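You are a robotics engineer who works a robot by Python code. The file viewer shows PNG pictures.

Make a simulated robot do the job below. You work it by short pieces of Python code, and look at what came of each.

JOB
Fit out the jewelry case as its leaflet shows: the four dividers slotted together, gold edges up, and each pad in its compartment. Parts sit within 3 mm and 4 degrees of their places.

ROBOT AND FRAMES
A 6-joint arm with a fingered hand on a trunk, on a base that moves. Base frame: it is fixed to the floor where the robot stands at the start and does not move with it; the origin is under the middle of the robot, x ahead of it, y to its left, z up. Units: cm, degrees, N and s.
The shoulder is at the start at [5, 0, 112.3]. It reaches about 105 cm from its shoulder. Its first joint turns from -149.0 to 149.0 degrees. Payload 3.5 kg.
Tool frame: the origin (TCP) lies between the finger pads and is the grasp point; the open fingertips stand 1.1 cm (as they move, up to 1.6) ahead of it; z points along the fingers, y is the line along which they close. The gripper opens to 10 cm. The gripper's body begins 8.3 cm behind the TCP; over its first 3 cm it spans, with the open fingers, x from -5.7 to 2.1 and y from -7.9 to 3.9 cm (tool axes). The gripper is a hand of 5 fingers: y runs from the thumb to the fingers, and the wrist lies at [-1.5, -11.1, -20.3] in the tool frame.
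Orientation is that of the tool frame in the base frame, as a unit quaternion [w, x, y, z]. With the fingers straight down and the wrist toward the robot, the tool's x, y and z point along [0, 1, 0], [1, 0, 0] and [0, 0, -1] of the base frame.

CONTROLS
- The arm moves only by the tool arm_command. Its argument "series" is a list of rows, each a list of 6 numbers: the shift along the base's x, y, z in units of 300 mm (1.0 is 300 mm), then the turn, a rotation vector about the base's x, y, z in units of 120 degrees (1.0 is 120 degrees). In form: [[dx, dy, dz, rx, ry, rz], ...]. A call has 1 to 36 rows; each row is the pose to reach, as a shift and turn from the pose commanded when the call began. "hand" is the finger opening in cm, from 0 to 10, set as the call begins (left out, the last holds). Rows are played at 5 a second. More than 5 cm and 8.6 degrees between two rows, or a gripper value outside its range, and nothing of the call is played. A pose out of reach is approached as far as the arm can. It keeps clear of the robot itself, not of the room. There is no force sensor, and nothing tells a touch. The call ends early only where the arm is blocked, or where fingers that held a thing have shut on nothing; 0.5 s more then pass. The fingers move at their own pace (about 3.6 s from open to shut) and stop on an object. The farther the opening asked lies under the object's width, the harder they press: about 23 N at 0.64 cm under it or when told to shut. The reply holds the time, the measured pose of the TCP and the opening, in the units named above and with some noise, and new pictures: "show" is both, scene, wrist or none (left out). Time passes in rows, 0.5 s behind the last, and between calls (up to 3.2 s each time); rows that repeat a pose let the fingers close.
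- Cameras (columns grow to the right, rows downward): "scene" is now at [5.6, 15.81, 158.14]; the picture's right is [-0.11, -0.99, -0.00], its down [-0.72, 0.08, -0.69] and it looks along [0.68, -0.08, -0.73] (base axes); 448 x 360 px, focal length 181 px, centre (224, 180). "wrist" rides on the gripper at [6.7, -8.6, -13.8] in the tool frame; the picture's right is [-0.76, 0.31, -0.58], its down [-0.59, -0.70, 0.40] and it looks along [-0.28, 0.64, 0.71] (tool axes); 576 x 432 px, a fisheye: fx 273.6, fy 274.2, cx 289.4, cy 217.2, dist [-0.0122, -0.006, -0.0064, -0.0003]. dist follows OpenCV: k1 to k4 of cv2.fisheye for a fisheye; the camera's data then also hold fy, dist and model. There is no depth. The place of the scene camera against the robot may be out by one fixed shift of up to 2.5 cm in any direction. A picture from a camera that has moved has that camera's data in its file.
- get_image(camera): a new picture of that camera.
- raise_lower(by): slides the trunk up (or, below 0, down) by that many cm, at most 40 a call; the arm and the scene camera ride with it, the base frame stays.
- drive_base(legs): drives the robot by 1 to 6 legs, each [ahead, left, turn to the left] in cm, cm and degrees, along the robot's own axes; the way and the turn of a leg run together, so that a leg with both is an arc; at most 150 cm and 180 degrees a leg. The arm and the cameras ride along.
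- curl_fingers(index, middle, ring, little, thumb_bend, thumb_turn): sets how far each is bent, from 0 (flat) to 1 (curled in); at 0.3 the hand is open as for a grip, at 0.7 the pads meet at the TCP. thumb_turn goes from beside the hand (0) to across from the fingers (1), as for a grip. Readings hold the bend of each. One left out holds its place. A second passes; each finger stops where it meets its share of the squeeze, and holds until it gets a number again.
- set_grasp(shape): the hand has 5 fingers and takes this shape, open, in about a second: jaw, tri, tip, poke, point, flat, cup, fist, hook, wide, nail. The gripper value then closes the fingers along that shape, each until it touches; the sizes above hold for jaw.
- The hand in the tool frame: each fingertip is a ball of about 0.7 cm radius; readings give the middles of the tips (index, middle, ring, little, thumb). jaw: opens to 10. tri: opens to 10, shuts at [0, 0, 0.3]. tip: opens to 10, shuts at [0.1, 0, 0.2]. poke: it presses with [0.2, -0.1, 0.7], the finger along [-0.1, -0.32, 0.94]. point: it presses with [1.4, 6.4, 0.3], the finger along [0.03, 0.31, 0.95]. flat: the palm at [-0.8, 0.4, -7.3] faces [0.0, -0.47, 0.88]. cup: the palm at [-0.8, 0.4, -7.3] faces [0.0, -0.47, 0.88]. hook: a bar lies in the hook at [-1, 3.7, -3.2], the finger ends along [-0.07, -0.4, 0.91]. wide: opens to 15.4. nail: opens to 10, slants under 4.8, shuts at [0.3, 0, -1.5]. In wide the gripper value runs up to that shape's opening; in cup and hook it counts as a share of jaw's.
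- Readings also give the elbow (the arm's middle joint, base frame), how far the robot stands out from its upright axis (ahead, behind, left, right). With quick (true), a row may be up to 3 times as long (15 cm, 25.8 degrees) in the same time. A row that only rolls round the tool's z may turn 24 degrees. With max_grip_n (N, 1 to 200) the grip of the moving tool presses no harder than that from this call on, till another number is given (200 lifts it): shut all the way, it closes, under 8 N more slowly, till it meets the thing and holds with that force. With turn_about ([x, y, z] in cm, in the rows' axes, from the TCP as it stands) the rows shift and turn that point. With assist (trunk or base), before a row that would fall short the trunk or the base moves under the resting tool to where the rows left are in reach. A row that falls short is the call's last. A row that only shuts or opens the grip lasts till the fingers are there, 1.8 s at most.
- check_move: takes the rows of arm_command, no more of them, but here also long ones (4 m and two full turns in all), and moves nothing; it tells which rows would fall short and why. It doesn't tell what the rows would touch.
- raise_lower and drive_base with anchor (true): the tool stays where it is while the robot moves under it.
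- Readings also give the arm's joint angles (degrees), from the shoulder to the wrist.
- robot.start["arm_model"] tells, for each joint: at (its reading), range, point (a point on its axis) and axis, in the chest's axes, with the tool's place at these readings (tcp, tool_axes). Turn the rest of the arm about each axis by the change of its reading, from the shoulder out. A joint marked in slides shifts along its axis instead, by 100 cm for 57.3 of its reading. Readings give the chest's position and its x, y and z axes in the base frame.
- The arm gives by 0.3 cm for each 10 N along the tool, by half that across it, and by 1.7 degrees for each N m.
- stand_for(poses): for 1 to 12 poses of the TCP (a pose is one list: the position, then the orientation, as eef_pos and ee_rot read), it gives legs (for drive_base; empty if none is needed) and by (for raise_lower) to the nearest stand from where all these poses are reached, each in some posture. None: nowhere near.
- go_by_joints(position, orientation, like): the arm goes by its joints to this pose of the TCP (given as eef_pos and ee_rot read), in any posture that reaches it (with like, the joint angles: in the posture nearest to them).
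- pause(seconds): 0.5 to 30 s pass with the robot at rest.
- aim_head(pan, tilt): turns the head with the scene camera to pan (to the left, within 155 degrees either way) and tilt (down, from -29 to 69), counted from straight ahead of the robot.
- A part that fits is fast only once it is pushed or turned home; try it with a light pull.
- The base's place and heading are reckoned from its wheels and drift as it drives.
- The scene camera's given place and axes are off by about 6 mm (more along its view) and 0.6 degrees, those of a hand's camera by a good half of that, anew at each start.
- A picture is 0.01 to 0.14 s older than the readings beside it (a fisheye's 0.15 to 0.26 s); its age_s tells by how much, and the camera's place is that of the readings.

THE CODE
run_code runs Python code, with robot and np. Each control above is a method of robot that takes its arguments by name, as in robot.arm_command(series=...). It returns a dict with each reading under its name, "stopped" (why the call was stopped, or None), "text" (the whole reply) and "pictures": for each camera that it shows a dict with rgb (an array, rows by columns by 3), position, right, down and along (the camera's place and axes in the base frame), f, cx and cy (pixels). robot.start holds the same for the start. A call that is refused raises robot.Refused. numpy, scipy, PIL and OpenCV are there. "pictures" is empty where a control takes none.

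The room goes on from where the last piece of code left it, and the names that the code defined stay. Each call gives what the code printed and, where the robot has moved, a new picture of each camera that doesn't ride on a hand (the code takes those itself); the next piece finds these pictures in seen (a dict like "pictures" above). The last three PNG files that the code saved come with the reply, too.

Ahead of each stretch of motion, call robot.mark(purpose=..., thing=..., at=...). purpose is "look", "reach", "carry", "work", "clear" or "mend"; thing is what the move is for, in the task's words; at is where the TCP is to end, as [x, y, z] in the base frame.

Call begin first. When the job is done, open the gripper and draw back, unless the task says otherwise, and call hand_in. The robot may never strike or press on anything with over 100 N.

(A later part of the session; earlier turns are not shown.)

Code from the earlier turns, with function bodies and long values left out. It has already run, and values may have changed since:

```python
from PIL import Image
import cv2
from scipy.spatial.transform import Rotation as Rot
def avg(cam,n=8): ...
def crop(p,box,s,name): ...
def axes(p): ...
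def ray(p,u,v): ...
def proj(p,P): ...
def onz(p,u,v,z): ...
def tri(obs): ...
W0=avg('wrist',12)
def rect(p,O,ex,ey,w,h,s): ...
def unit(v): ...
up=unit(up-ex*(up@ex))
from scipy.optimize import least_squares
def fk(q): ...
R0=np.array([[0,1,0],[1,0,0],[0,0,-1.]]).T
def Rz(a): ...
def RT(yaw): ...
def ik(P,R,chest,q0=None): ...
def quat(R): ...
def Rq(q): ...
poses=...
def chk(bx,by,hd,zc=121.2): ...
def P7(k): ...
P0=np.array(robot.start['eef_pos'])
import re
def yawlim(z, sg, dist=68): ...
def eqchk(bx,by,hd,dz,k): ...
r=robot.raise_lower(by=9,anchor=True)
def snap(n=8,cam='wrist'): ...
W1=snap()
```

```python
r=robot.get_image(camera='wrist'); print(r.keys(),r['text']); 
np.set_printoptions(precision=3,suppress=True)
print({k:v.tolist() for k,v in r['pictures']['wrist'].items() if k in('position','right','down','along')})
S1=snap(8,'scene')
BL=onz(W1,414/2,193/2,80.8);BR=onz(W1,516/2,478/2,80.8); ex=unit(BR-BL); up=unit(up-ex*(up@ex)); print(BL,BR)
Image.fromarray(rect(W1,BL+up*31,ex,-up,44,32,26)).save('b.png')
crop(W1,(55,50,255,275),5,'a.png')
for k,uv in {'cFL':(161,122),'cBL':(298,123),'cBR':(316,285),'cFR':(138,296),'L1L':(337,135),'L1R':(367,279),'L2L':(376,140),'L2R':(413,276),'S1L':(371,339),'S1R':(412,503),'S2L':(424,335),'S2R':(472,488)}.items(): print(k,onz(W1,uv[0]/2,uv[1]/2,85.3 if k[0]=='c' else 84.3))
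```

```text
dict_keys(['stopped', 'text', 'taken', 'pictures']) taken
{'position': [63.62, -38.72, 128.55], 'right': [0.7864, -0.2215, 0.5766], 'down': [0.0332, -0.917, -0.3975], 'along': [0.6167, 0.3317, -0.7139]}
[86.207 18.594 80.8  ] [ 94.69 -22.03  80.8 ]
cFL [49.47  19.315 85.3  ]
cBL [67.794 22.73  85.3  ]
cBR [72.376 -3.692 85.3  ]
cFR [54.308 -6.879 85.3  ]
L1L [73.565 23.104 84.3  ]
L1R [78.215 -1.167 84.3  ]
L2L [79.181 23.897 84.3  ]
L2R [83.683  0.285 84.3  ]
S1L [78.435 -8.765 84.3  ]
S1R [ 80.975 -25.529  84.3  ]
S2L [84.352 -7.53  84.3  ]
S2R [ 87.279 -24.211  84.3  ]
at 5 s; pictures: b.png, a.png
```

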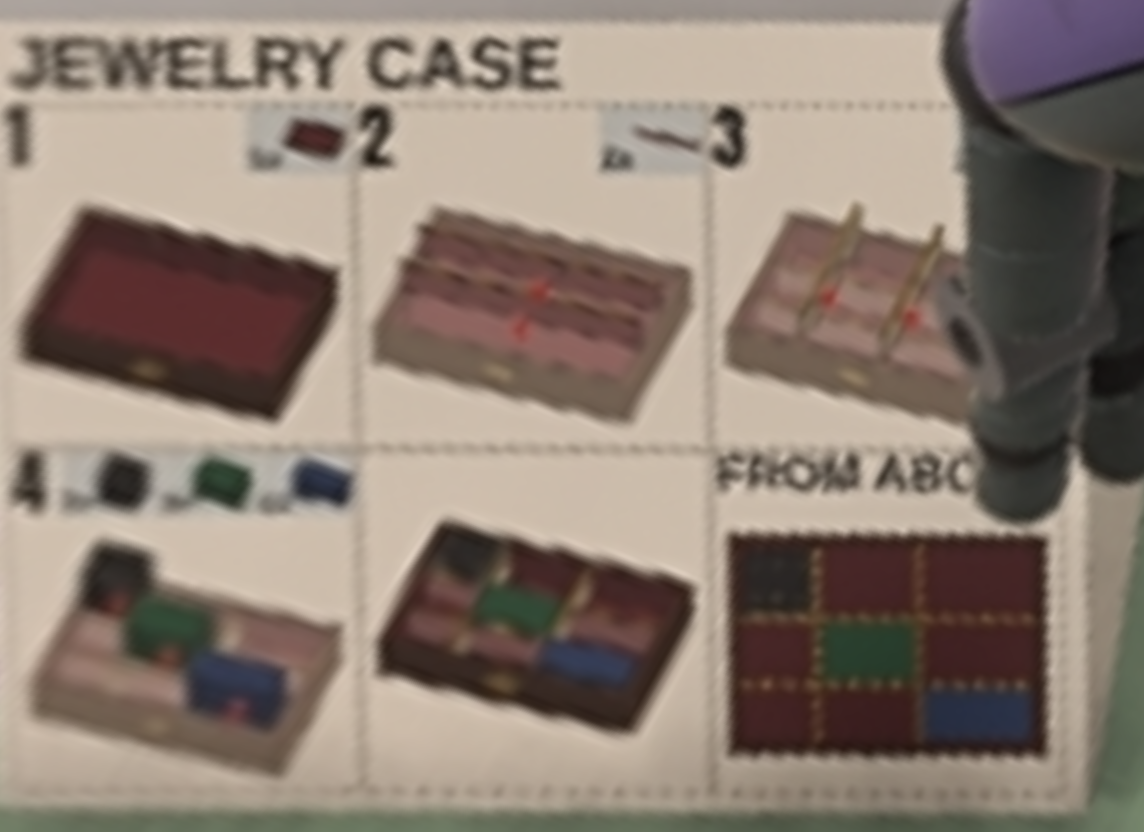

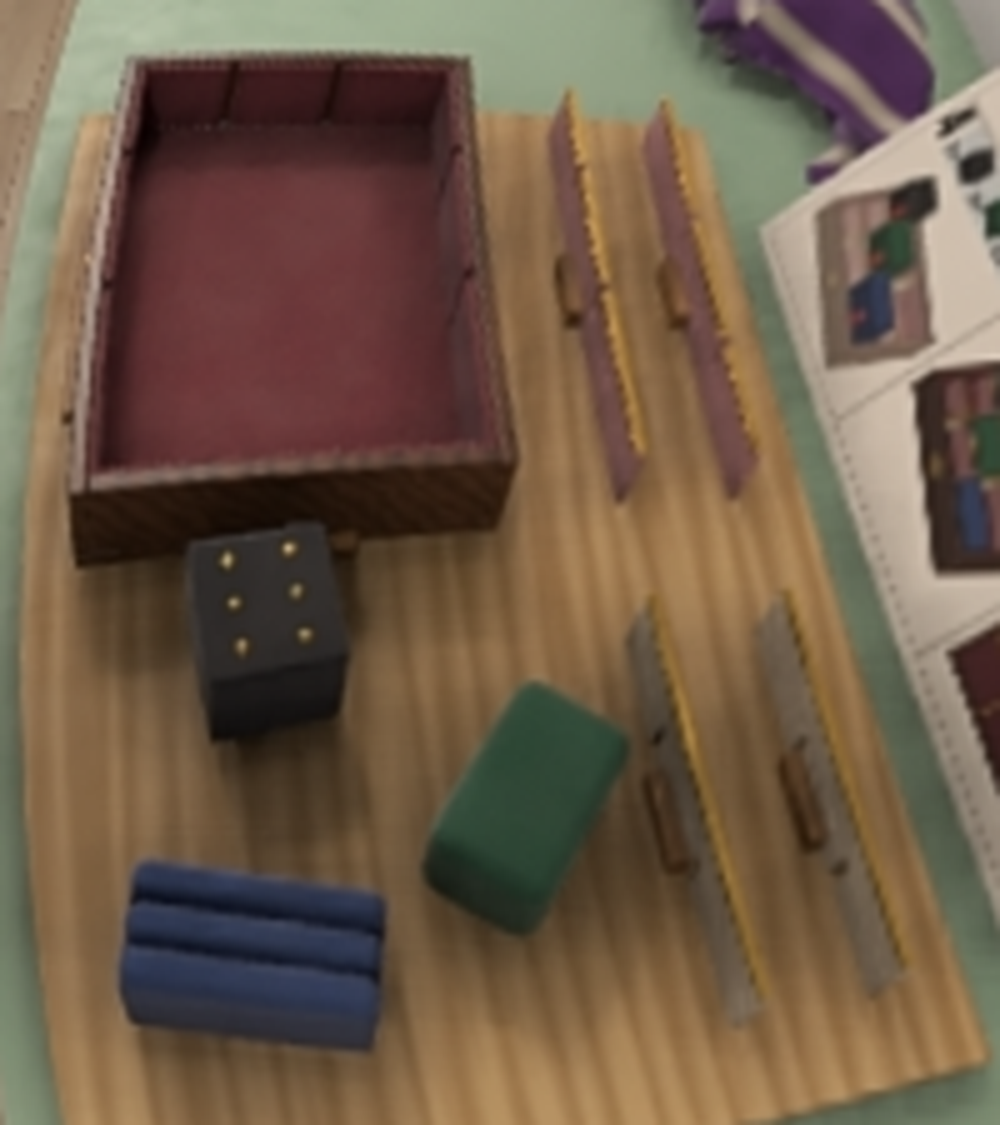

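```python
from scipy.interpolate import PchipInterpolator
class St: pass
st=St(); st.P=np.array([74.2,-36.12,114.83]); st.R=Rq([0.001,0.325,0.946,0.0]); st.r=None
def mkrows(wps,step=3.0,rstep=6.5,ease=True,nmin=2):
    K=[np.zeros(6)]
    for P,R in wps:
        rv=Rot.from_matrix(R@st.R.T).as_rotvec(degrees=True); n=np.linalg.norm(rv)
        if n>1e-6:
            alt=rv*(n-360)/n
            if np.linalg.norm(alt-K[-1][3:])<np.linalg.norm(rv-K[-1][3:]): rv=alt
        K.append(np.r_[np.array(P,float)-st.P,rv])
    K=np.array(K); d=np.diff(K,axis=0)
    c=np.maximum(np.maximum(np.linalg.norm(d[:,:3],axis=1)/step,np.linalg.norm(d[:,3:],axis=1)/rstep),1e-3); s=np.r_[0,np.cumsum(c)]
    f=PchipInterpolator(s,K); D=f(np.linspace(0,s[-1],600)); dd=np.diff(D,axis=0)
    cc=np.r_[0,np.cumsum(np.maximum(np.linalg.norm(dd[:,:3],axis=1)/step,np.linalg.norm(dd[:,3:],axis=1)/rstep)+1e-9)]
    n=max(nmin,int(np.ceil(cc[-1]+(1 if ease else 0)-1e-3))); w=np.ones(n)
    if ease and n>2: w[0]=w[-1]=.5
    t=np.cumsum(w)/w.sum()*cc[-1]
    rows=np.array([np.interp(t,cc,D[:,j]) for j in range(6)]).T
    return (rows/np.array([30,30,30,120,120,120])).tolist()
def yawof(R): M=R@R0.T; return Rot.from_matrix(M).as_euler('ZYX',degrees=True)
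def go(wps,step=3.0,rstep=6.5,ease=True,hold=0,nmin=2,**kw):
    rows=mkrows(wps,step,rstep,ease,nmin); rows+=[rows[-1]]*hold
    t=robot.check_move(series=rows)['text']
    if not t.startswith('every row'): print('NOT MOVED',t); raise RuntimeError(t)
    r=robot.arm_command(series=rows,**kw); st.P=np.array(wps[-1][0],float); st.R=wps[-1][1]; st.r=r
    print(len(rows),'rows; stopped',r['stopped'],'| cmd',st.P,yawof(st.R),'| read',r['eef_pos'],yawof(Rq(r['ee_rot'])),'gap',r['finger_gap'],'J',r['joint angles'])
    if r['stopped']: print(r['text'])
    return r
def wsnap(n=8):
    robot.get_image(camera='wrist'); p=snap(n); p['cmdP']=st.P.copy(); p['cmdR']=st.R.copy(); p['read']={k:v for k,v in st.r.items() if k not in('pictures','text')}
    Rr=Rq(st.r['ee_rot']); print('cam in read tool',Rr.T@(p['position']-st.r['eef_pos']),' in cmd tool',st.R.T@(p['position']-st.P),p['sd'])
    return p
robot.mark(purpose='reach',thing='near long divider',at=[75.9,11.0,83.5])
r=robot.set_grasp(shape='tri'); print(r['text'])
r=go([((63,-19,103),RT(34))],hand=3.0); print(r['fingertips'],r['bend'])
W2=wsnap(); crop(W2,(0,0,576,432),2,'a.png')
```

```text
t: 5.8
eef_pos: [74.2, -36.12, 114.87]
ee_rot: [0.001, 0.325, 0.946, 0.0]
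finger_gap: 10.0
shape: tri
bend: [0.31, 0.3, 0.91, 0.91, 0.29, 0.98]
fingertips: [[0.86, 5.52, 0.0], [-0.92, 5.71, 0.45], [-2.4, -1.56, -3.49], [-3.47, -1.27, -4.08], [-0.05, -5.82, 0.21]]
joint angles: [58.0, 104.5, 0.0, 4.6, 30.9, -83.7, -55.6]
elbow: [58.73, -44.57, 132.53]
trunk travel left (down, up): [-70.8, 0.2]
robot x, y, heading: [11.33, -44.16, 52.3]
stands out: [52.0, 32.3, 31.4, 51.3]
chest position: [11.37, -44.04, 121.06]
chest axes: [[0.6136, 0.7896, -0.0001], [-0.7896, 0.6136, 0.0004], [0.0004, -0.0001, 1.0]]
head pan, tilt: [-6.3, 46.5]
NOT MOVED would fall short: row 5, 6, 7, 8, 9 (row 5: joint 3 at its end (1 is at the shoulder); short by 2.0 cm and 2.0 degrees; the last pose is in reach with the trunk moved by -25.0 cm; with assist the robot looks for a place from which the rows are in reach)
fingertips at the last pose, as now bent (base frame): [[66.9, -15.0, 103.2], [68.1, -16.4, 102.7], [62.9, -21.7, 106.8], [63.8, -22.5, 107.3], [58.1, -22.1, 102.9]]
Traceback (most recent call last):
  File "code13", line 37, in <module>
    r=go([((63,-19,103),RT(34))],hand=3.0); print(r['fingertips'],r['bend'])
  File "code13", line 26, in go
    if not t.startswith('every row'): print('NOT MOVED',t); raise RuntimeError(t)
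                                                            ^^^^^^^^^^^^^^^^^^^^^
RuntimeError: would fall short: row 5, 6, 7, 8, 9 (row 5: joint 3 at its end (1 is at the shoulder); short by 2.0 cm and 2.0 degrees; the last pose is in reach with the trunk moved by -25.0 cm; with assist the robot looks for a place from which the rows are in reach)
fingertips at the last pose, as now bent (base frame): [[66.9, -15.0, 103.2], [68.1, -16.4, 102.7], [62.9, -21.7, 106.8], [63.8, -22.5, 107.3], [58.1, -22.1, 102.9]]
at 6 s; pictures: scene
```

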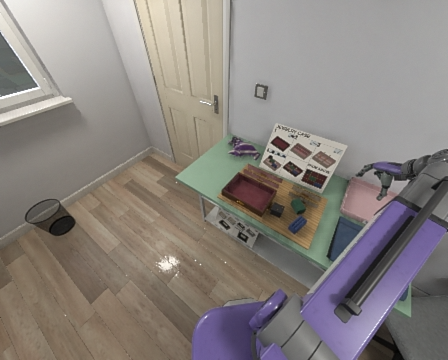

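```python
r=go([((67.5,-12,99),RT(45))],hand=3.0); print(r['fingertips'],r['bend'])
W2=wsnap(); crop(W2,(0,0,576,432),2,'a.png')
```

```text
11 rows; stopped None | cmd [ 67.5 -12.   99. ] [45.  0.  0.] | read [67.54, -11.67, 99.19] [45.333  0.     0.   ] gap 2.94 J [29.3, 88.1, 0.0, 1.3, 16.3, -54.4, -28.0]
[[0.84, 2.07, 0.41], [-0.89, 2.22, 0.38], [-2.42, -1.7, -4.14], [-3.29, -1.56, -4.87], [0.01, -2.34, 0.31]] [0.59, 0.58, 0.94, 0.96, 0.58, 1.0]
cam in read tool [  6.684  -8.758 -13.79 ]  in cmd tool [  6.838  -8.535 -13.98 ] [0. 0. 0.]
at 9 s; pictures: scene, a.png
```

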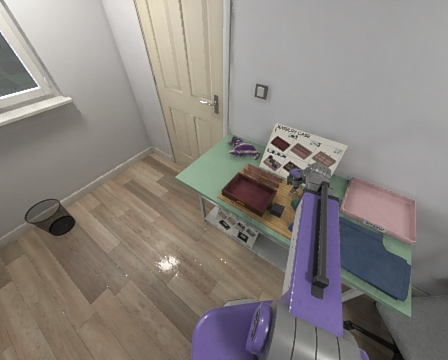

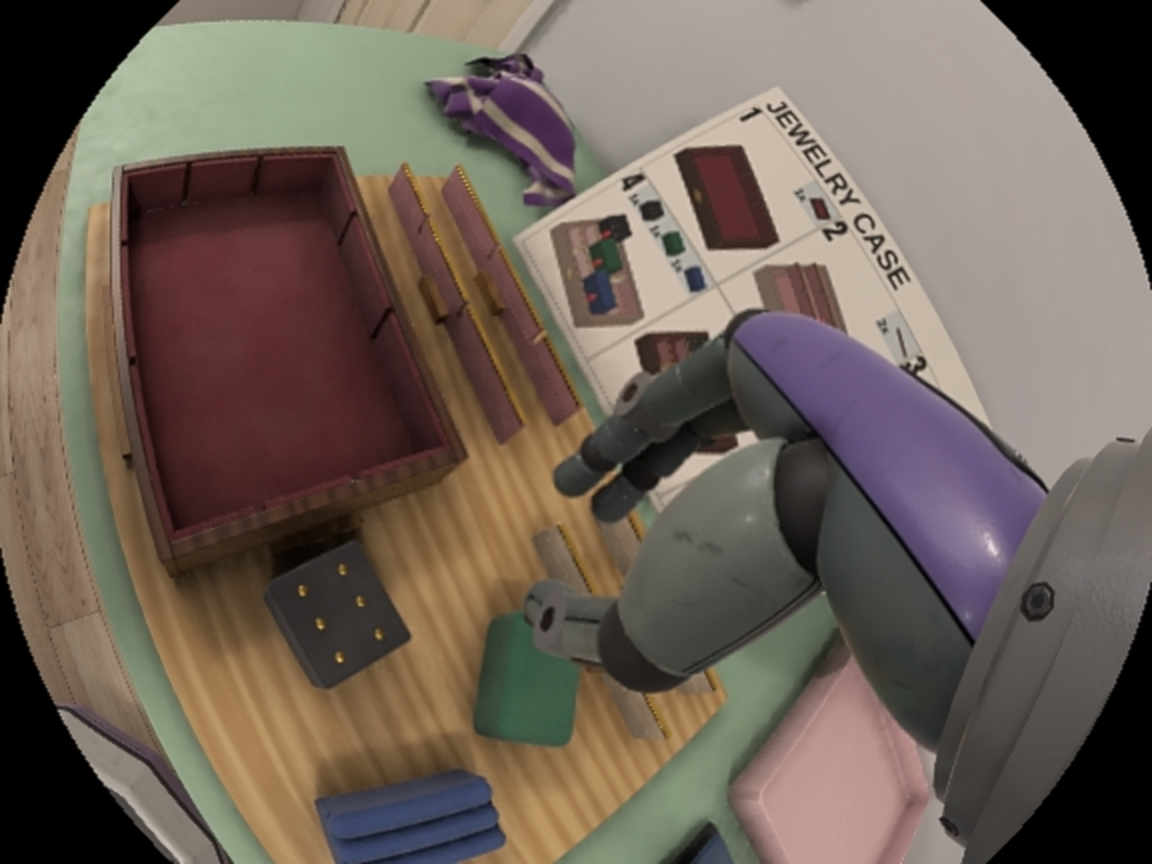

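```python
r=go([((68.5,3,93.5),RT(16))]); 
W3=wsnap(); crop(W3,(0,0,576,432),2,'a.png')
```

```text
7 rows; stopped None | cmd [68.5  3.  93.5] [16.  0.  0.] | read [68.29, 3.06, 93.56] [16.008  0.16   0.023] gap 2.94 J [10.6, 83.0, 0.0, 6.2, -19.4, -50.5, 33.5]
cam in read tool [  6.798  -8.556 -13.763]  in cmd tool [  6.907  -8.703 -13.85 ] [0. 0. 0.]
at 11 s; pictures: scene, a.png
```

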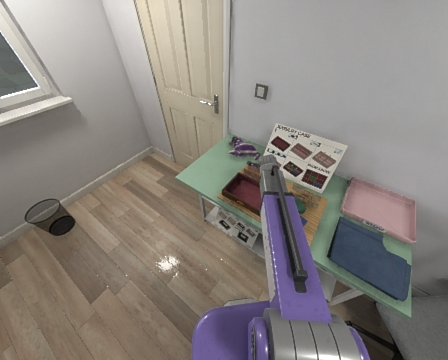

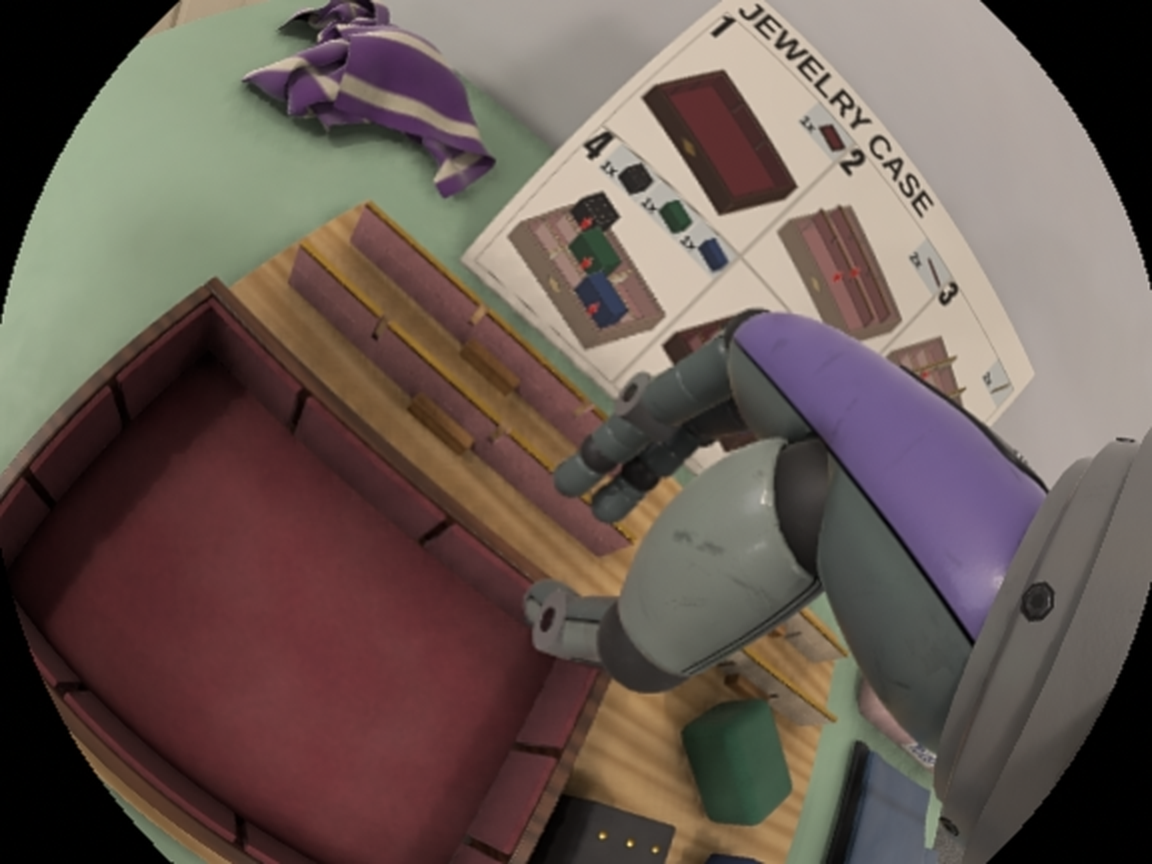

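```python
def gam(a,g=0.6): return (255*(np.clip(a,0,255)/255.)**g).astype(np.uint8)
def tiles(p,cs,h=25,s=8,ncol=3,g=0.7,name=None,over=None):
    T=[]
    for (u,v) in cs:
        u=int(round(u));v=int(round(v))
        im=Image.fromarray(gam(p.get('f32',p['rgb']),g)).crop((u-h,v-h,u+h,v+h)).resize((2*h*s,2*h*s),Image.BICUBIC); a=np.array(im)
        if over is not None:
            for L,col in over:
                q=(proj(p,L)-[u-h,v-h])*s-.5
                cv2.polylines(a,[np.round(q*16).astype(np.int32)],False,col,1,cv2.LINE_AA,4)
        cv2.putText(a,f'{u-h},{v-h}',(3,14),0,.5,(255,255,0),1); a[-1]=255;a[:,-1]=255; T.append(a)
    while len(T)%ncol: T.append(T[0]*0)
    A=np.vstack([np.hstack(T[i:i+ncol]) for i in range(0,len(T),ncol)])
    if name: Image.fromarray(A).save(name)
    return A
tiles(W3,[(60,198),(25,243),(150,203),(220,266),(268,374),(245,410),(108,150),(190,163),(247,218)],name='a.png')
pp={'cBL':[(W1,298/2,123/2),(W2,343/2,146/2),(W3,216/2,277/2)],'L1L':[(W1,337/2,135/2),(W2,407/2,162/2),(W3,301/2,244/2)],'L1R':[(W1,367/2,281/2),(W2,524/2,424/2),(W3,633/2,543/2)],'L2L':[(W1,376/2,140/2),(W2,459/2,164/2),(W3,367/2,203/2)],'cBR':[(W1,316/2,285/2),(W2,467/2,457/2)],'cFR':[(W1,138/2,296/2),(W2,163/2,560/2)]}
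for k,o in pp.items(): print(k,*tri(o))
Image.fromarray(gam(np.vstack([rect(w,[76,26,85.3],[0,-1,0],[-1,0,0],36,29,26) for w in (W2,W3)]),.7)).save('b.png')
```

```text
cBL [67.636 21.588 86.21 ] [array([-0.2, -0.4]), array([-0.1,  1. ]), array([ 0.4, -1. ])]
L1L [73.423 21.95  85.23 ] [array([ 0.3, -0.3]), array([-1.7,  0.8]), array([ 1.7, -1.3])]
L1R [77.83  -2.14  85.049] [array([-0.6,  0.2]), array([-0.4,  0.5]), array([ 0.9, -1.6])]
L2L [79.002 23.207 85.002] [array([ 0.3, -0.6]), array([-0.9,  1.2]), array([ 0.6, -0.7])]
cBR [72.246 -4.336 86.166] [array([ 0.2, -0.2]), array([-0.3,  0.4])]
cFR [54.495 -7.623 86.301] [array([-0.1,  0. ]), array([ 0.3, -0.1])]
at 11 s; pictures: a.png, b.png
```

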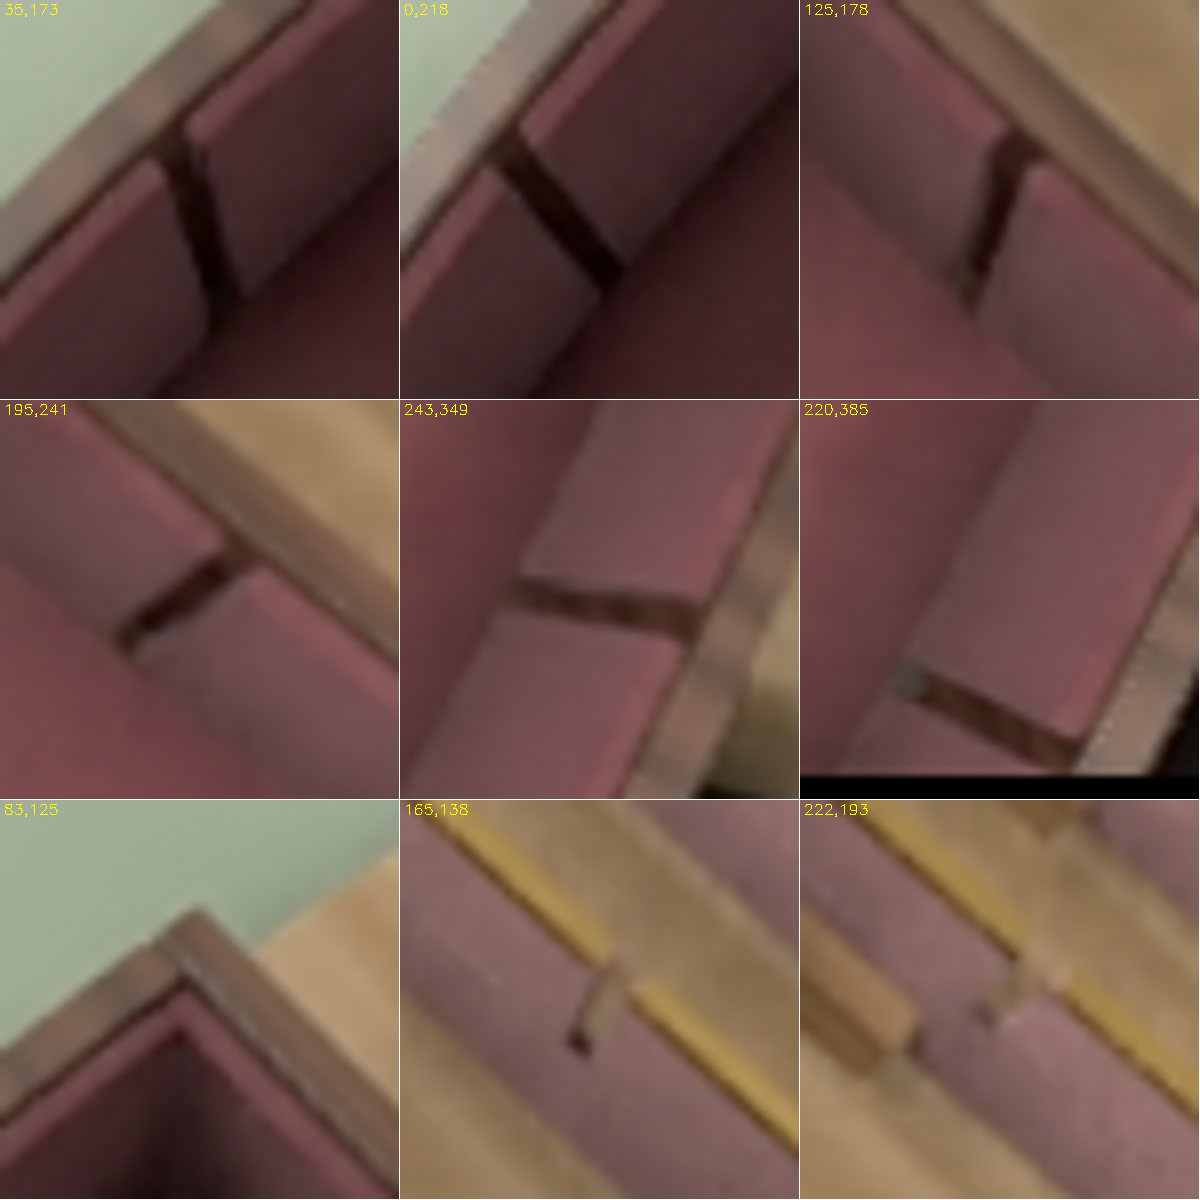

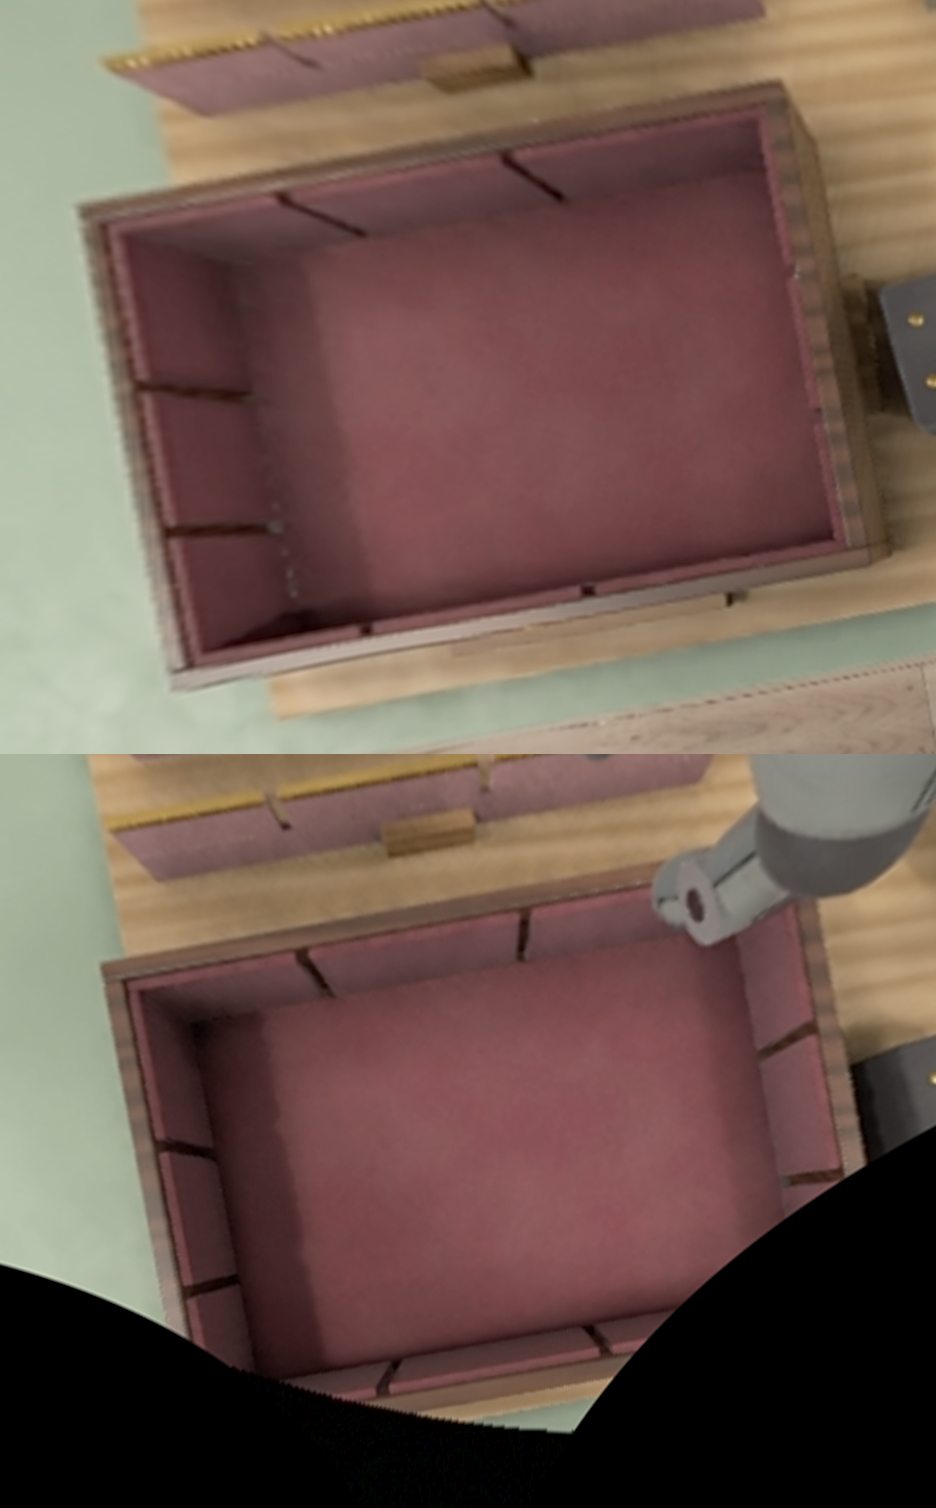

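```python
from scipy.ndimage import map_coordinates, gaussian_filter1d
PR={}; SG={}; PM={}
def par(k,v,s): PR[k]=float(v); SG[k]=s; PM[k]=float(v)
def pose(k,v,s):
    for n,a,b in zip(['x','y','z','yaw','pit','rol'],v,s): par(k+'.'+n,a,b)
def TR(k,p): return np.array([p[k+'.x'],p[k+'.y'],p[k+'.z']]),Rot.from_euler('ZYX',[p[k+'.yaw'],p[k+'.pit'],p[k+'.rol']],degrees=True).as_matrix()
# nominal hand-eye
HEt=np.array([6.74,-8.53,-13.8]); HER=R0.T@axes(W0)
pose('he',[0]*6,[.3,.3,.3,.35,.35,.35])
par('df',0,.001); par('dcx',0,.5); par('dcy',0,.5)
VIEWS={}
def addview(name,w,objs,st_=.03,sr=.04):
    w['TR']=axes(w)@HER.T; w['TP']=w['position']-w['TR']@HEt; w['objs']=objs; w['name']=name; VIEWS[name]=w
    pose(name,[0]*6,[st_]*3+[sr]*3)
def toolpose(w,p=PR):
    t,R=TR(w['name'],p); return w['TP']+t,R@w['TR']
def cam(w,p=PR):
    P,R=toolpose(w,p); t,r=TR('he',p); M=R@r@HER
    return dict(rgb=w['rgb'],f32=w['f32'],position=P+R@(HEt+t),right=M[:,0],down=M[:,1],along=M[:,2],f=w['f']*(1+p['df']),fy=w['fy']*(1+p['df']),cx=w['cx']+p['dcx'],cy=w['cy']+p['dcy'],dist=w['dist'])
# shapes: return edges (n,2,3), boxes (m,2,3)
for k,v,s in [('A',9.03,.3),('B',13.17,.3),('w',.7,.2),('t',.4,.2),('lz',.2,.2),('fz',3.8,.5),('cz',4.3,.5),('g1',-3.4,.3),('g2',1.85,.3),('h1',-2.5,.3),('h2',5.85,.3),('gw',.45,.1),
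              ('LL',12.3,.3),('H',3.3,.3),('th',.3,.03),('s1',-2.5,.3),('s2',5.85,.3),('sw',.45,.1),('sd',1.7,.3),('SL',8.15,.3),('SH',3.3,.3),('q1',-3.4,.3),('q2',1.85,.3)]: par(k,v,s)
def rectE(a,b,z): return [[(a,-b,z),(a,b,z)],[(-a,-b,z),(-a,b,z)],[(-a,b,z),(a,b,z)],[(-a,-b,z),(a,-b,z)]]
def sh_case(p):
    A,B,w,t,lz,fz,gw=[p[k] for k in('A','B','w','t','lz','fz','gw')]; a,b=A-w-t,B-w-t
    E=rectE(A,B,0)+rectE(A-w,B-w,0)+rectE(A-w,B-w,-lz)+rectE(a,b,-lz)+rectE(a,b,-fz)
    Bx=[[(A-w,-B,-p['cz']),(A,B,0)],[(-A,-B,-p['cz']),(-A+w,B,0)],[(-A,B-w,-p['cz']),(A,B,0)],[(-A,-B,-p['cz']),(A,-B+w,0)]]
    for s in(1,-1):
        for g in('g1','g2'):
            for e in(-1,1): E.append([(p[g]+e*gw/2,s*b,-lz),(p[g]+e*gw/2,s*b,-fz)])
        for g in('h1','h2'):
            for e in(-1,1): E.append([(s*a,p[g]+e*gw/2,-lz),(s*a,p[g]+e*gw/2,-fz)])
    for s in(1,-1):
        for g in('g1','g2'):
            for e in(-1,1): E.append([(p[g]+e*gw/2,s*(b+t),-lz),(p[g]+e*gw/2,s*(b+t),-fz)])
        for g in('h1','h2'):
            for e in(-1,1): E.append([(s*(a+t),p[g]+e*gw/2,-lz),(s*(a+t),p[g]+e*gw/2,-fz)])
        for l,h in[(-a-t,p['g1']-gw/2),(p['g1']+gw/2,p['g2']-gw/2),(p['g2']+gw/2,a+t)]: Bx.append([(l,s*b,-fz),(h,s*(b+t),-lz)])
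        for l,h in[(-b-t,p['h1']-gw/2),(p['h1']+gw/2,p['h2']-gw/2),(p['h2']+gw/2,b+t)]: Bx.append([(s*a,l,-fz),(s*(a+t),h,-lz)])
    return np.array(E),np.sort(np.array(Bx),axis=1)
def sh_div(L,H,th,s1,s2,sw,sd,top):
    E=[];segs=[(-L,s1-sw/2),(s1+sw/2,s2-sw/2),(s2+sw/2,L)]; z0,z1,z2=(0,-sd,-H) if top else (-H,-H+sd,0)
    for x in(-th/2,th/2):
        for l,h in segs: E.append([(x,l,z0),(x,h,z0)])
        E.append([(x,-L,z2),(x,L,z2)])
        for y in(-L,L): E.append([(x,y,0),(x,y,-H)])
        for y in(s1-sw/2,s1+sw/2,s2-sw/2,s2+sw/2): E.append([(x,y,z0),(x,y,z1)])
    Bx=[[(-th/2,l,z0),(th/2,h,z2)] for l,h in segs]+[[(-th/2,-L,z1),(th/2,L,z2)]]
    return np.array(E),np.sort(np.array(Bx),axis=1)
SH={'case':sh_case,'L':lambda p:sh_div(p['LL'],p['H'],p['th'],p['s1'],p['s2'],p['sw'],p['sd'],True),'S':lambda p:sh_div(p['SL'],p['SH'],p['th'],p['q1'],p['q2'],p['sw'],p['sd'],False)}
OBJ={}
def obj(name,shape,v,s,held=False): OBJ[name]=(shape,held); pose(name,v,s)
def opose(o,w,p=PR):
    t,R=TR(o,p)
    if OBJ[o][1]:
        P,Rt=toolpose(w,p); return P+Rt@R0.T@t,Rt@R0.T@R
    return t,R
obj('case','case',[61.07,6.98,86.2,10.3,0,0],[1,1,1,2,.02,.02])
obj('L1','L',[75.62,9.9,85.1,10.3,0,0],[1,1,1,2,2,.1]); obj('L2','L',[81.2,11.1,85.1,190.3,0,0],[1,1,1,2,2,.1])
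for n,w in(('W1',W1),('W2',W2),('W3',W3)): addview(n,w,['case','L1','L2'])
def overlay(w,objs=None):
    c=cam(w); O=[]
    for o in objs or w['objs']:
        t,R=opose(o,w); E,_=SH[OBJ[o][0]](PR)
        for e in E:
            X=t+np.linspace(e[0],e[1],40)@R.T; v=visible(w,X); i=0
            for run in np.split(np.arange(40),np.where(np.diff(v.astype(int)))[0]+1):
                if v[run[0]] and len(run)>1: O.append((X[run],(0,255,0) if o=='case' else (0,255,255)))
    return c,O
def visible(w,X):
    C=cam(w)['position']; ok=np.ones(len(X),bool)
    for o in w['objs']:
        t,R=opose(o,w); _,Bx=SH[OBJ[o][0]](PR); c=(C-t)@R; d=(X-t)@R-c; d=np.where(abs(d)<1e-9,1e-9,d)
        t0=(Bx[:,None,0]+.004-c)/d; t1=(Bx[:,None,1]-.004-c)/d
        lo=np.minimum(t0,t1).max(-1); hi=np.maximum(t0,t1).min(-1)
        ok&=~((lo<hi)&(lo<1)&(hi>0)).any(0)
    return ok
def show(w,box,s,name,g=.7,lines=True):
    c,O=overlay(w); a=np.array(Image.fromarray(gam(w['f32'],g)).crop(box).resize((int((box[2]-box[0])*s),int((box[3]-box[1])*s)),Image.BICUBIC)); b=a.copy()
    if lines:
        for L,col in O: cv2.polylines(a,[np.round(((proj(c,L)-box[:2])*s-.5)*16).astype(np.int32)],False,col,1,cv2.LINE_AA,4)
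    a=cv2.addWeighted(a,.6,b,.4,0)
    if name: Image.fromarray(a).save(name)
    return a
# manual point observations: (view,obj,fn(p)->local point,u,v,sigma)
PTS=[]
def cp(sa,sb): return lambda p:(sa*p['A'],sb*p['B'],0)
def gl(g,e,s,back=0,bot=0): return lambda p:(p[g]+e*p['gw']/2,s*(p['B']-p['w']-(0 if back else p['t'])),-p['fz'] if bot else -p['lz'])
def gs(g,e,s,back=0,bot=0): return lambda p:(s*(p['A']-p['w']-(0 if back else p['t'])),p[g]+e*p['gw']/2,-p['fz'] if bot else -p['lz'])
def T8(o,x,y): return (o[0]+x/8,o[1]+y/8)
for f,uv in [(cp(1,1),T8((83,125),197,103)),(gl('g2',1,1,1),T8((35,173),184,127)),(gl('g2',-1,1,1),T8((35,173),150,158)),(gl('g2',-1,1),T8((35,173),163,173)),(gl('g2',1,1,0,1),T8((35,173),243,297)),
  (gl('g1',1,1,1),T8((0,218),117,130)),(gl('g1',-1,1,1),T8((0,218),88,165)),(gl('g1',1,1,0,1),T8((0,218),225,268)),(gl('g1',-1,1,0,1),T8((0,218),203,296)),
  (gs('h2',1,1,1),T8((125,178),208,128)),(gs('h2',-1,1,1),T8((125,178),242,163)),(gs('h2',-1,1),T8((125,178),228,183)),(gs('h2',-1,1,0,1),T8((125,178),175,312)),
  (gs('h1',1,1,1),T8((195,241),224,140)),(gs('h1',-1,1,1),T8((195,241),262,167)),(gs('h1',-1,1,0,1),T8((195,241),138,260)),
  (gl('g2',1,-1,1),T8((243,349),306,202)),(gl('g2',-1,-1,1),T8((243,349),286,243)),(gl('g1',1,-1,1),T8((220,385),277,337))]: PTS.append(('W3','case',f,*uv,.6))
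for v,f,uv in [('W1',cp(1,1),(55+469/5,50+57/5)),('W1',cp(-1,1),(55+128/5,50+57/5)),('W1',cp(1,-1),(55+518/5,50+461/5)),('W1',cp(-1,-1),(55+69/5,50+492/5)),('W2',cp(1,1),(171.5,73)),('W2',cp(1,-1),(233.5,228.5)),('W2',cp(-1,-1),(81.5,280)),('W2',cp(-1,1),(56.5,83.5))]: PTS.append((v,'case',f,*uv,.8))
for k,o,sg in (('L1L','L1',1),('L1R','L1',-1),('L2L','L2',-1)):
    for w,u,v in pp[k]: PTS.append((w['name'],o,(lambda sg:lambda p:(0,sg*p['LL'],0))(sg),u,v,1.))
MEAS={}
def resid(p,views,usepts=True):
    out=[]; shp={}
    for vn in views:
        w=VIEWS[vn]; c=cam(w,p)
        if usepts:
            for v,o,f,u,vv,s in PTS:
                if v==vn: t,R=opose(o,w,p); out.append((proj(c,t+R@np.array(f(p)))-[u,vv])/s)
        for o,m in MEAS.get(vn,{}).items():
            if not len(m['i']): continue
            k=OBJ[o][0]
            if k not in shp: shp[k]=SH[k](p)[0]
            E=shp[k][m['i']]; t,R=opose(o,w,p); X=t+(E[:,0]+(E[:,1]-E[:,0])*m['s'][:,None])@R.T
            out.append(((proj(c,X)-m['uv'])*m['n']).sum(1)/m['sig'])
    r=np.concatenate(out); return np.sign(r)*np.sqrt(2*2.25*np.log1p(r*r/2.25/2))
def solve(views,free,usepts=True,verbose=True):
    ks=[k for k in PR if k in free or k.split('.')[0] in free]; x0=np.array([PR[k] for k in ks]); m=np.array([PM[k] for k in ks]); s=np.array([SG[k] for k in ks])
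    def f(x):
        p=dict(PR); p.update(zip(ks,x0+x)); return np.r_[resid(p,views,usepts),(x0+x-m)/s]
    r=least_squares(f,x0*0,x_scale='jac',max_nfev=12); PR.update(zip(ks,x0+r.x)); sd=np.sqrt(np.diag(np.linalg.inv(r.jac.T@r.jac))); SD.update(zip(ks,sd))
    if verbose:
        print('rms',np.sqrt(np.mean(r.fun[:-len(ks)]**2)),len(r.fun)); done=set()
        for k in ks:
            g=k.split('.')[0]
            if '.' in k and g not in done: done.add(g); kk=[q for q in ks if q.split('.')[0]==g]; print(g,np.array([PR[q] for q in kk]),'+-',np.array([SD[q] for q in kk]))
        print(' '.join(f'{k}={PR[k]:.3f}({SD[k]:.3f})' for k in ks if '.' not in k))
SD={}
CS=['A','B','w','t','lz','fz','g1','g2','h1','h2','gw']
solve(['W1','W2','W3'],['he','W1','W2','W3','case','L1','L2','LL']+CS)
show(W3,(0,90,340,432),3.5,'a.png'); show(W2,(40,60,300,300),4.5,'b.png')
```

```text
rms 0.5313442698128986 126
he [ 0.038  0.093 -0.011  0.059  0.23   0.212] +- [0.211 0.224 0.269 0.21  0.18  0.175]
case [60.904  7.049 86.264 10.288 -0.002  0.001] +- [0.202 0.195 0.295 0.236 0.02  0.02 ]
L1 [75.501 10.058 85.005 10.043  0.     0.006] +- [0.196 0.194 0.327 0.445 2.    0.099]
L2 [ 81.076  11.122  85.022 190.402  -0.      0.   ] +- [0.466 0.327 0.42  1.855 2.    0.1  ]
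W1 [ 0.002  0.005  0.007 -0.005  0.001  0.017] +- [0.03  0.03  0.03  0.039 0.04  0.039]
W2 [-0.004 -0.006 -0.011  0.001  0.005 -0.015] +- [0.029 0.029 0.029 0.039 0.04  0.039]
W3 [ 0.003  0.     0.004  0.002  0.001 -0.002] +- [0.03  0.03  0.029 0.039 0.04  0.04 ]
A=9.089(0.058) B=13.168(0.083) w=0.803(0.093) t=0.290(0.045) lz=0.196(0.162) fz=3.884(0.207) g1=-3.396(0.070) g2=2.151(0.069) h1=-2.619(0.050) h2=5.816(0.065) gw=0.516(0.028) LL=12.302(0.108)
at 11 s; pictures: a.png, b.png
```

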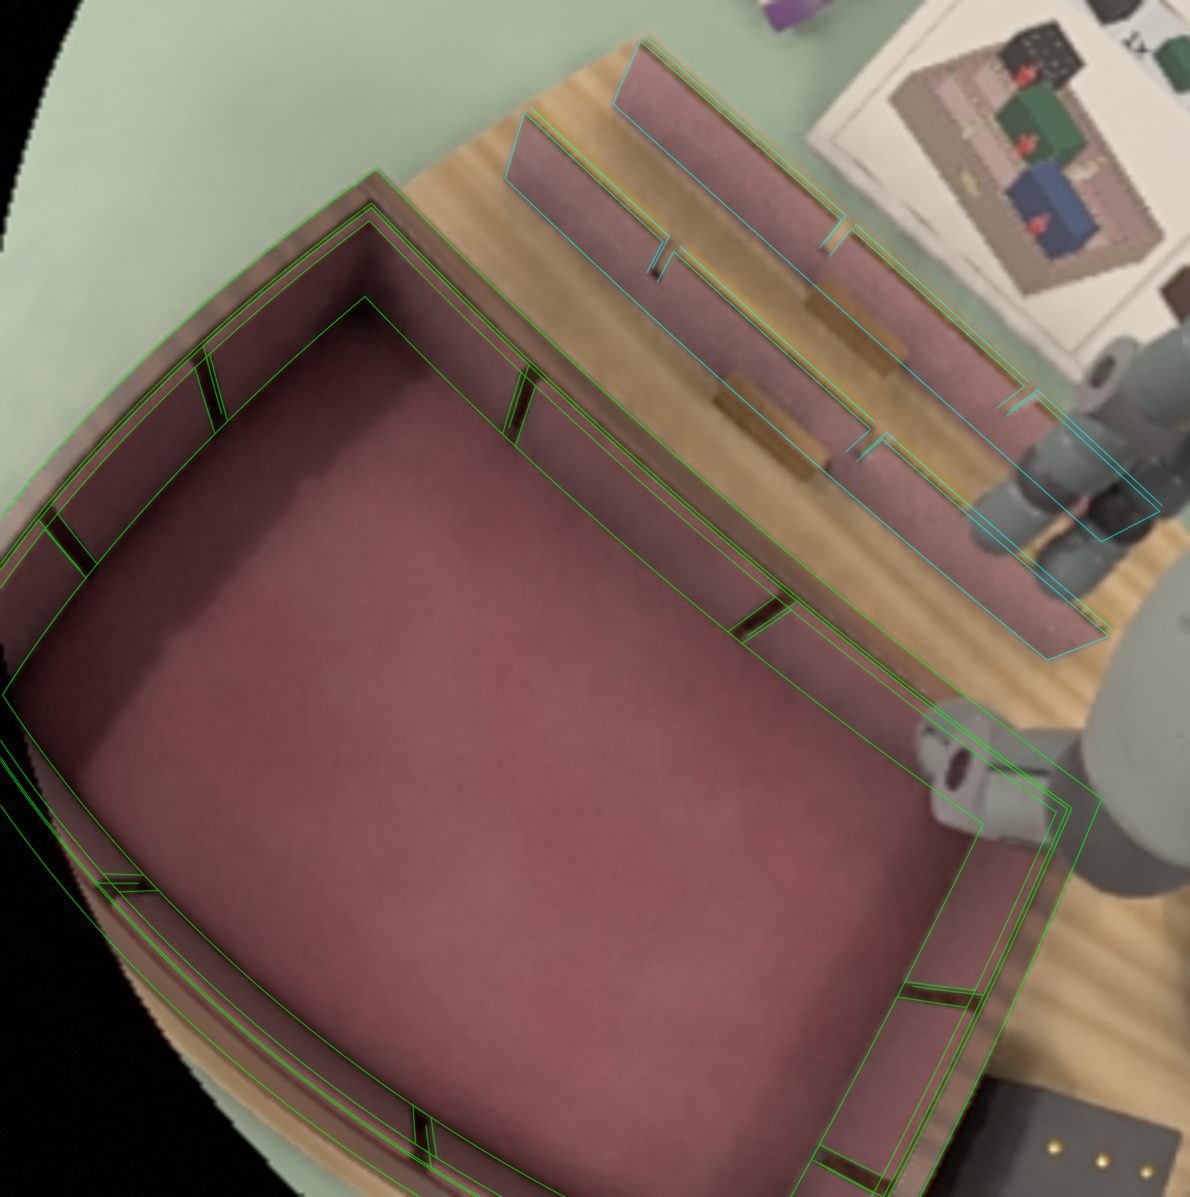

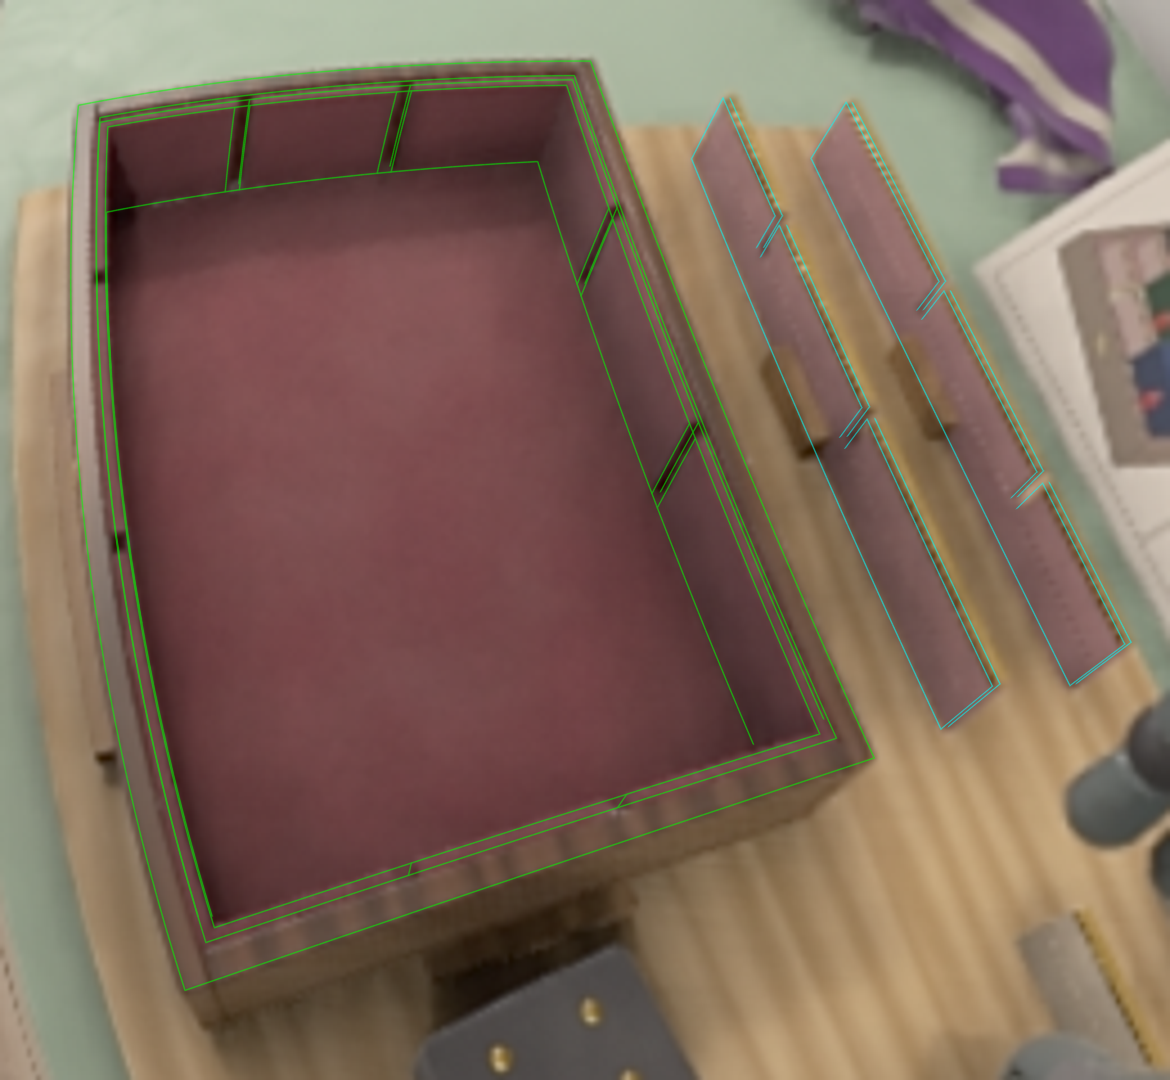

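```python
par('gh',.2,.15)
def sh_div(L,H,th,s1,s2,sw,sd,top,gh):
    E=[];segs=[(-L,s1-sw/2),(s1+sw/2,s2-sw/2),(s2+sw/2,L)]; z0,z1,z2=(0,-sd,-H) if top else (-H,-H+sd,0)
    for x in(-th/2,th/2):   # 15 edges per side: 0-2 top,3-5 gold line,6-8 bottom,9-10 ends,11-14 slots
        for z in(0,-gh,-H):
            for l,h in segs: E.append([(x,l,z),(x,h,z)])
        for y in(-L,L): E.append([(x,y,-gh),(x,y,-H)])
        for y in(s1-sw/2,s1+sw/2,s2-sw/2,s2+sw/2): E.append([(x,y,z0),(x,y,z1)])
    Bx=[[(-th/2,l,z0),(th/2,h,z2)] for l,h in segs]+[[(-th/2,-L,z1),(th/2,L,z2)]]
    return np.array(E),np.sort(np.array(Bx),axis=1)
SH['L']=lambda p:sh_div(p['LL'],p['H'],p['th'],p['h1'],p['h2'],p['sw'],p['H']/2,True,p['gh'])
SH['S']=lambda p:sh_div(p['SL'],p['H'],p['th'],p['g1'],p['g2'],p['sw'],p['H']/2,False,p['gh'])
# (edge, fallback edge, channel)
USE={'case':[(i,None,'rgb') for i in range(4)]+[(8+i,4+i,'red') for i in range(4)]+[(16+i,None,'weak') for i in range(4)]+[(36+i,20+i,'rgb') for i in range(16)]}
USE['L']=USE['S']=[(o+i,None,'yel' if i<6 else 'rgb') for o in(0,15) for i in range(3,9)]+[('far',i,'rgb') for i in (0,1,2,9,10,11,12,13,14)]
HM=np.zeros((432,576),np.uint8)
cv2.fillPoly(HM,[np.array([(575,215),(525,235),(455,178),(385,150),(362,155),(340,178),(310,186),(288,218),(268,238),(266,268),(258,295),(262,328),(300,342),(330,351),(365,335),(410,305),(462,380),(465,431),(575,431)])],1)
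yy,xx=np.mgrid[:432,:576]; HM[np.hypot(xx-289.4,yy-217.2)>287]=1
def measure(w,rad=1.5,seglen=10,objs=None):
    c=cam(w); I=255*(np.clip(w['f32'],0,255)/255)**.8; M=MEAS.setdefault(w['name'],{}); ds=np.arange(-5,5.01,.25); mask=w.get('mask',HM)
    for o in objs or w['objs']:
        k=OBJ[o][0]; E,_=SH[k](PR); t,R=opose(o,w); rec=[]; cl=(c['position']-t)@R
        for e0,e1,ch in USE[k]:
            if e0=='far': e0,e1=((e1+15,e1) if cl[0]<0 else (e1,e1+15))
            q=proj(c,t+np.linspace(*E[e0],20)@R.T); Lp=np.linalg.norm(np.diff(q,axis=0),axis=1).sum()
            if Lp<6: continue
            n=max(1,int(round((Lp-4)/(seglen if Lp>40 else 5)))); b=np.linspace(2/Lp,1-2/Lp,n+1)
            SS=b[:-1,None]+np.diff(b)[:,None]*np.linspace(0.05,.95,9)
            V={}
            for e in(e0,e1):
                if e is None: continue
                X=t+(E[e][0]+(E[e][1]-E[e][0])*SS[...,None])@R.T; V[e]=(X,visible(w,X.reshape(-1,3)).reshape(n,9).all(1))
            for j in range(n):
                e=e0 if V[e0][1][j] else (e1 if e1 is not None and V[e1][1][j] else None)
                if e is None: continue
                X=V[e][0][j]
                if k!='case' and not OBJ[o][1] and len(o)==2 and e%15==7 and abs(((X[4]-t)@R)[1])<3.2: continue
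                q=proj(c,X)
                if (q<4).any() or (q[:,0]>571).any() or (q[:,1]>427).any() or mask[q[:,1].astype(int),q[:,0].astype(int)].any(): continue
                d=unit(q[-1]-q[0]); nn=np.array([-d[1],d[0]]); G=q[:,None]+ds[None,:,None]*nn-.5
                pr=np.stack([cv2.remap(I[...,i],G[...,0].astype(np.float32),G[...,1].astype(np.float32),cv2.INTER_CUBIC).mean(0) for i in range(3)],1)
                g=gaussian_filter1d(pr,2,axis=0,order=1)*4
                if ch=='red': m=2*abs(g[:,0]-g[:,1])
                elif ch=='yel': m=2*abs(g[:,1]-g[:,2])
                else: m=np.sqrt(g.mean(1)**2+((g-g.mean(1,keepdims=True))**2).sum(1)*2)
                pk=[i for i in range(1,len(ds)-1) if m[i]>=m[i-1] and m[i]>m[i+1] and abs(ds[i])<=rad and m[i]>2.5]
                if not pk: continue
                i=max(pk,key=lambda i:m[i]); off=ds[i]+.25*.5*(m[i-1]-m[i+1])/(m[i-1]-2*m[i]+m[i+1])
                rec.append((e,SS[j,4],q[4]+off*nn,nn,(0.3+2/m[i])*(1.6 if ch in('weak','red') else 1),off))
        M[o]={kk:np.array([r[i] for r in rec]) for i,kk in enumerate(['i','s','uv','n','sig','off'])}
AV=['W1','W2','W3']; DS=['LL','H','th','sw','gh']
import time; t0=time.time()
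for rad in (2,1.3,1.):
    for v in AV: measure(VIEWS[v],rad)
    solve(AV,['he','case','L1','L2','df','dcx','dcy']+AV+CS+DS,verbose=rad==1)
print(time.time()-t0)
show(W3,(0,90,340,432),3.5,'a.png');
```

```text
rms 0.6165558601655287 846
he [-0.052  0.368  0.049 -0.035 -0.017 -0.006] +- [0.149 0.152 0.267 0.155 0.094 0.119]
case [61.181  6.975 86.426 10.348 -0.002  0.005] +- [0.135 0.144 0.271 0.154 0.02  0.02 ]
L1 [75.56   9.941 85.251 10.338 -2.572 -0.038] +- [0.121 0.121 0.274 0.174 0.753 0.094]
L2 [ 80.962  10.911  85.253 190.398   2.775  -0.008] +- [0.119 0.111 0.274 0.185 0.942 0.093]
W1 [-0.002  0.015  0.042 -0.004 -0.004  0.072] +- [0.029 0.029 0.028 0.036 0.038 0.035]
W2 [-0.001 -0.011 -0.07   0.019 -0.002 -0.054] +- [0.027 0.027 0.023 0.033 0.036 0.035]
W3 [ 0.003 -0.003  0.027 -0.015  0.023 -0.009] +- [0.029 0.029 0.026 0.033 0.037 0.038]
df=-0.001(0.001) dcx=0.437(0.415) dcy=0.079(0.454) A=9.103(0.025) B=13.072(0.035) w=0.737(0.015) t=0.416(0.016) lz=0.209(0.032) fz=3.827(0.041) g1=-3.310(0.017) g2=2.192(0.014) h1=-2.570(0.015) h2=5.800(0.022) gw=0.523(0.013) LL=12.225(0.039) H=3.455(0.071) th=0.213(0.024) sw=0.479(0.035) gh=-0.090(0.034)
5.008324384689331
at 11 s; pictures: a.png
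```

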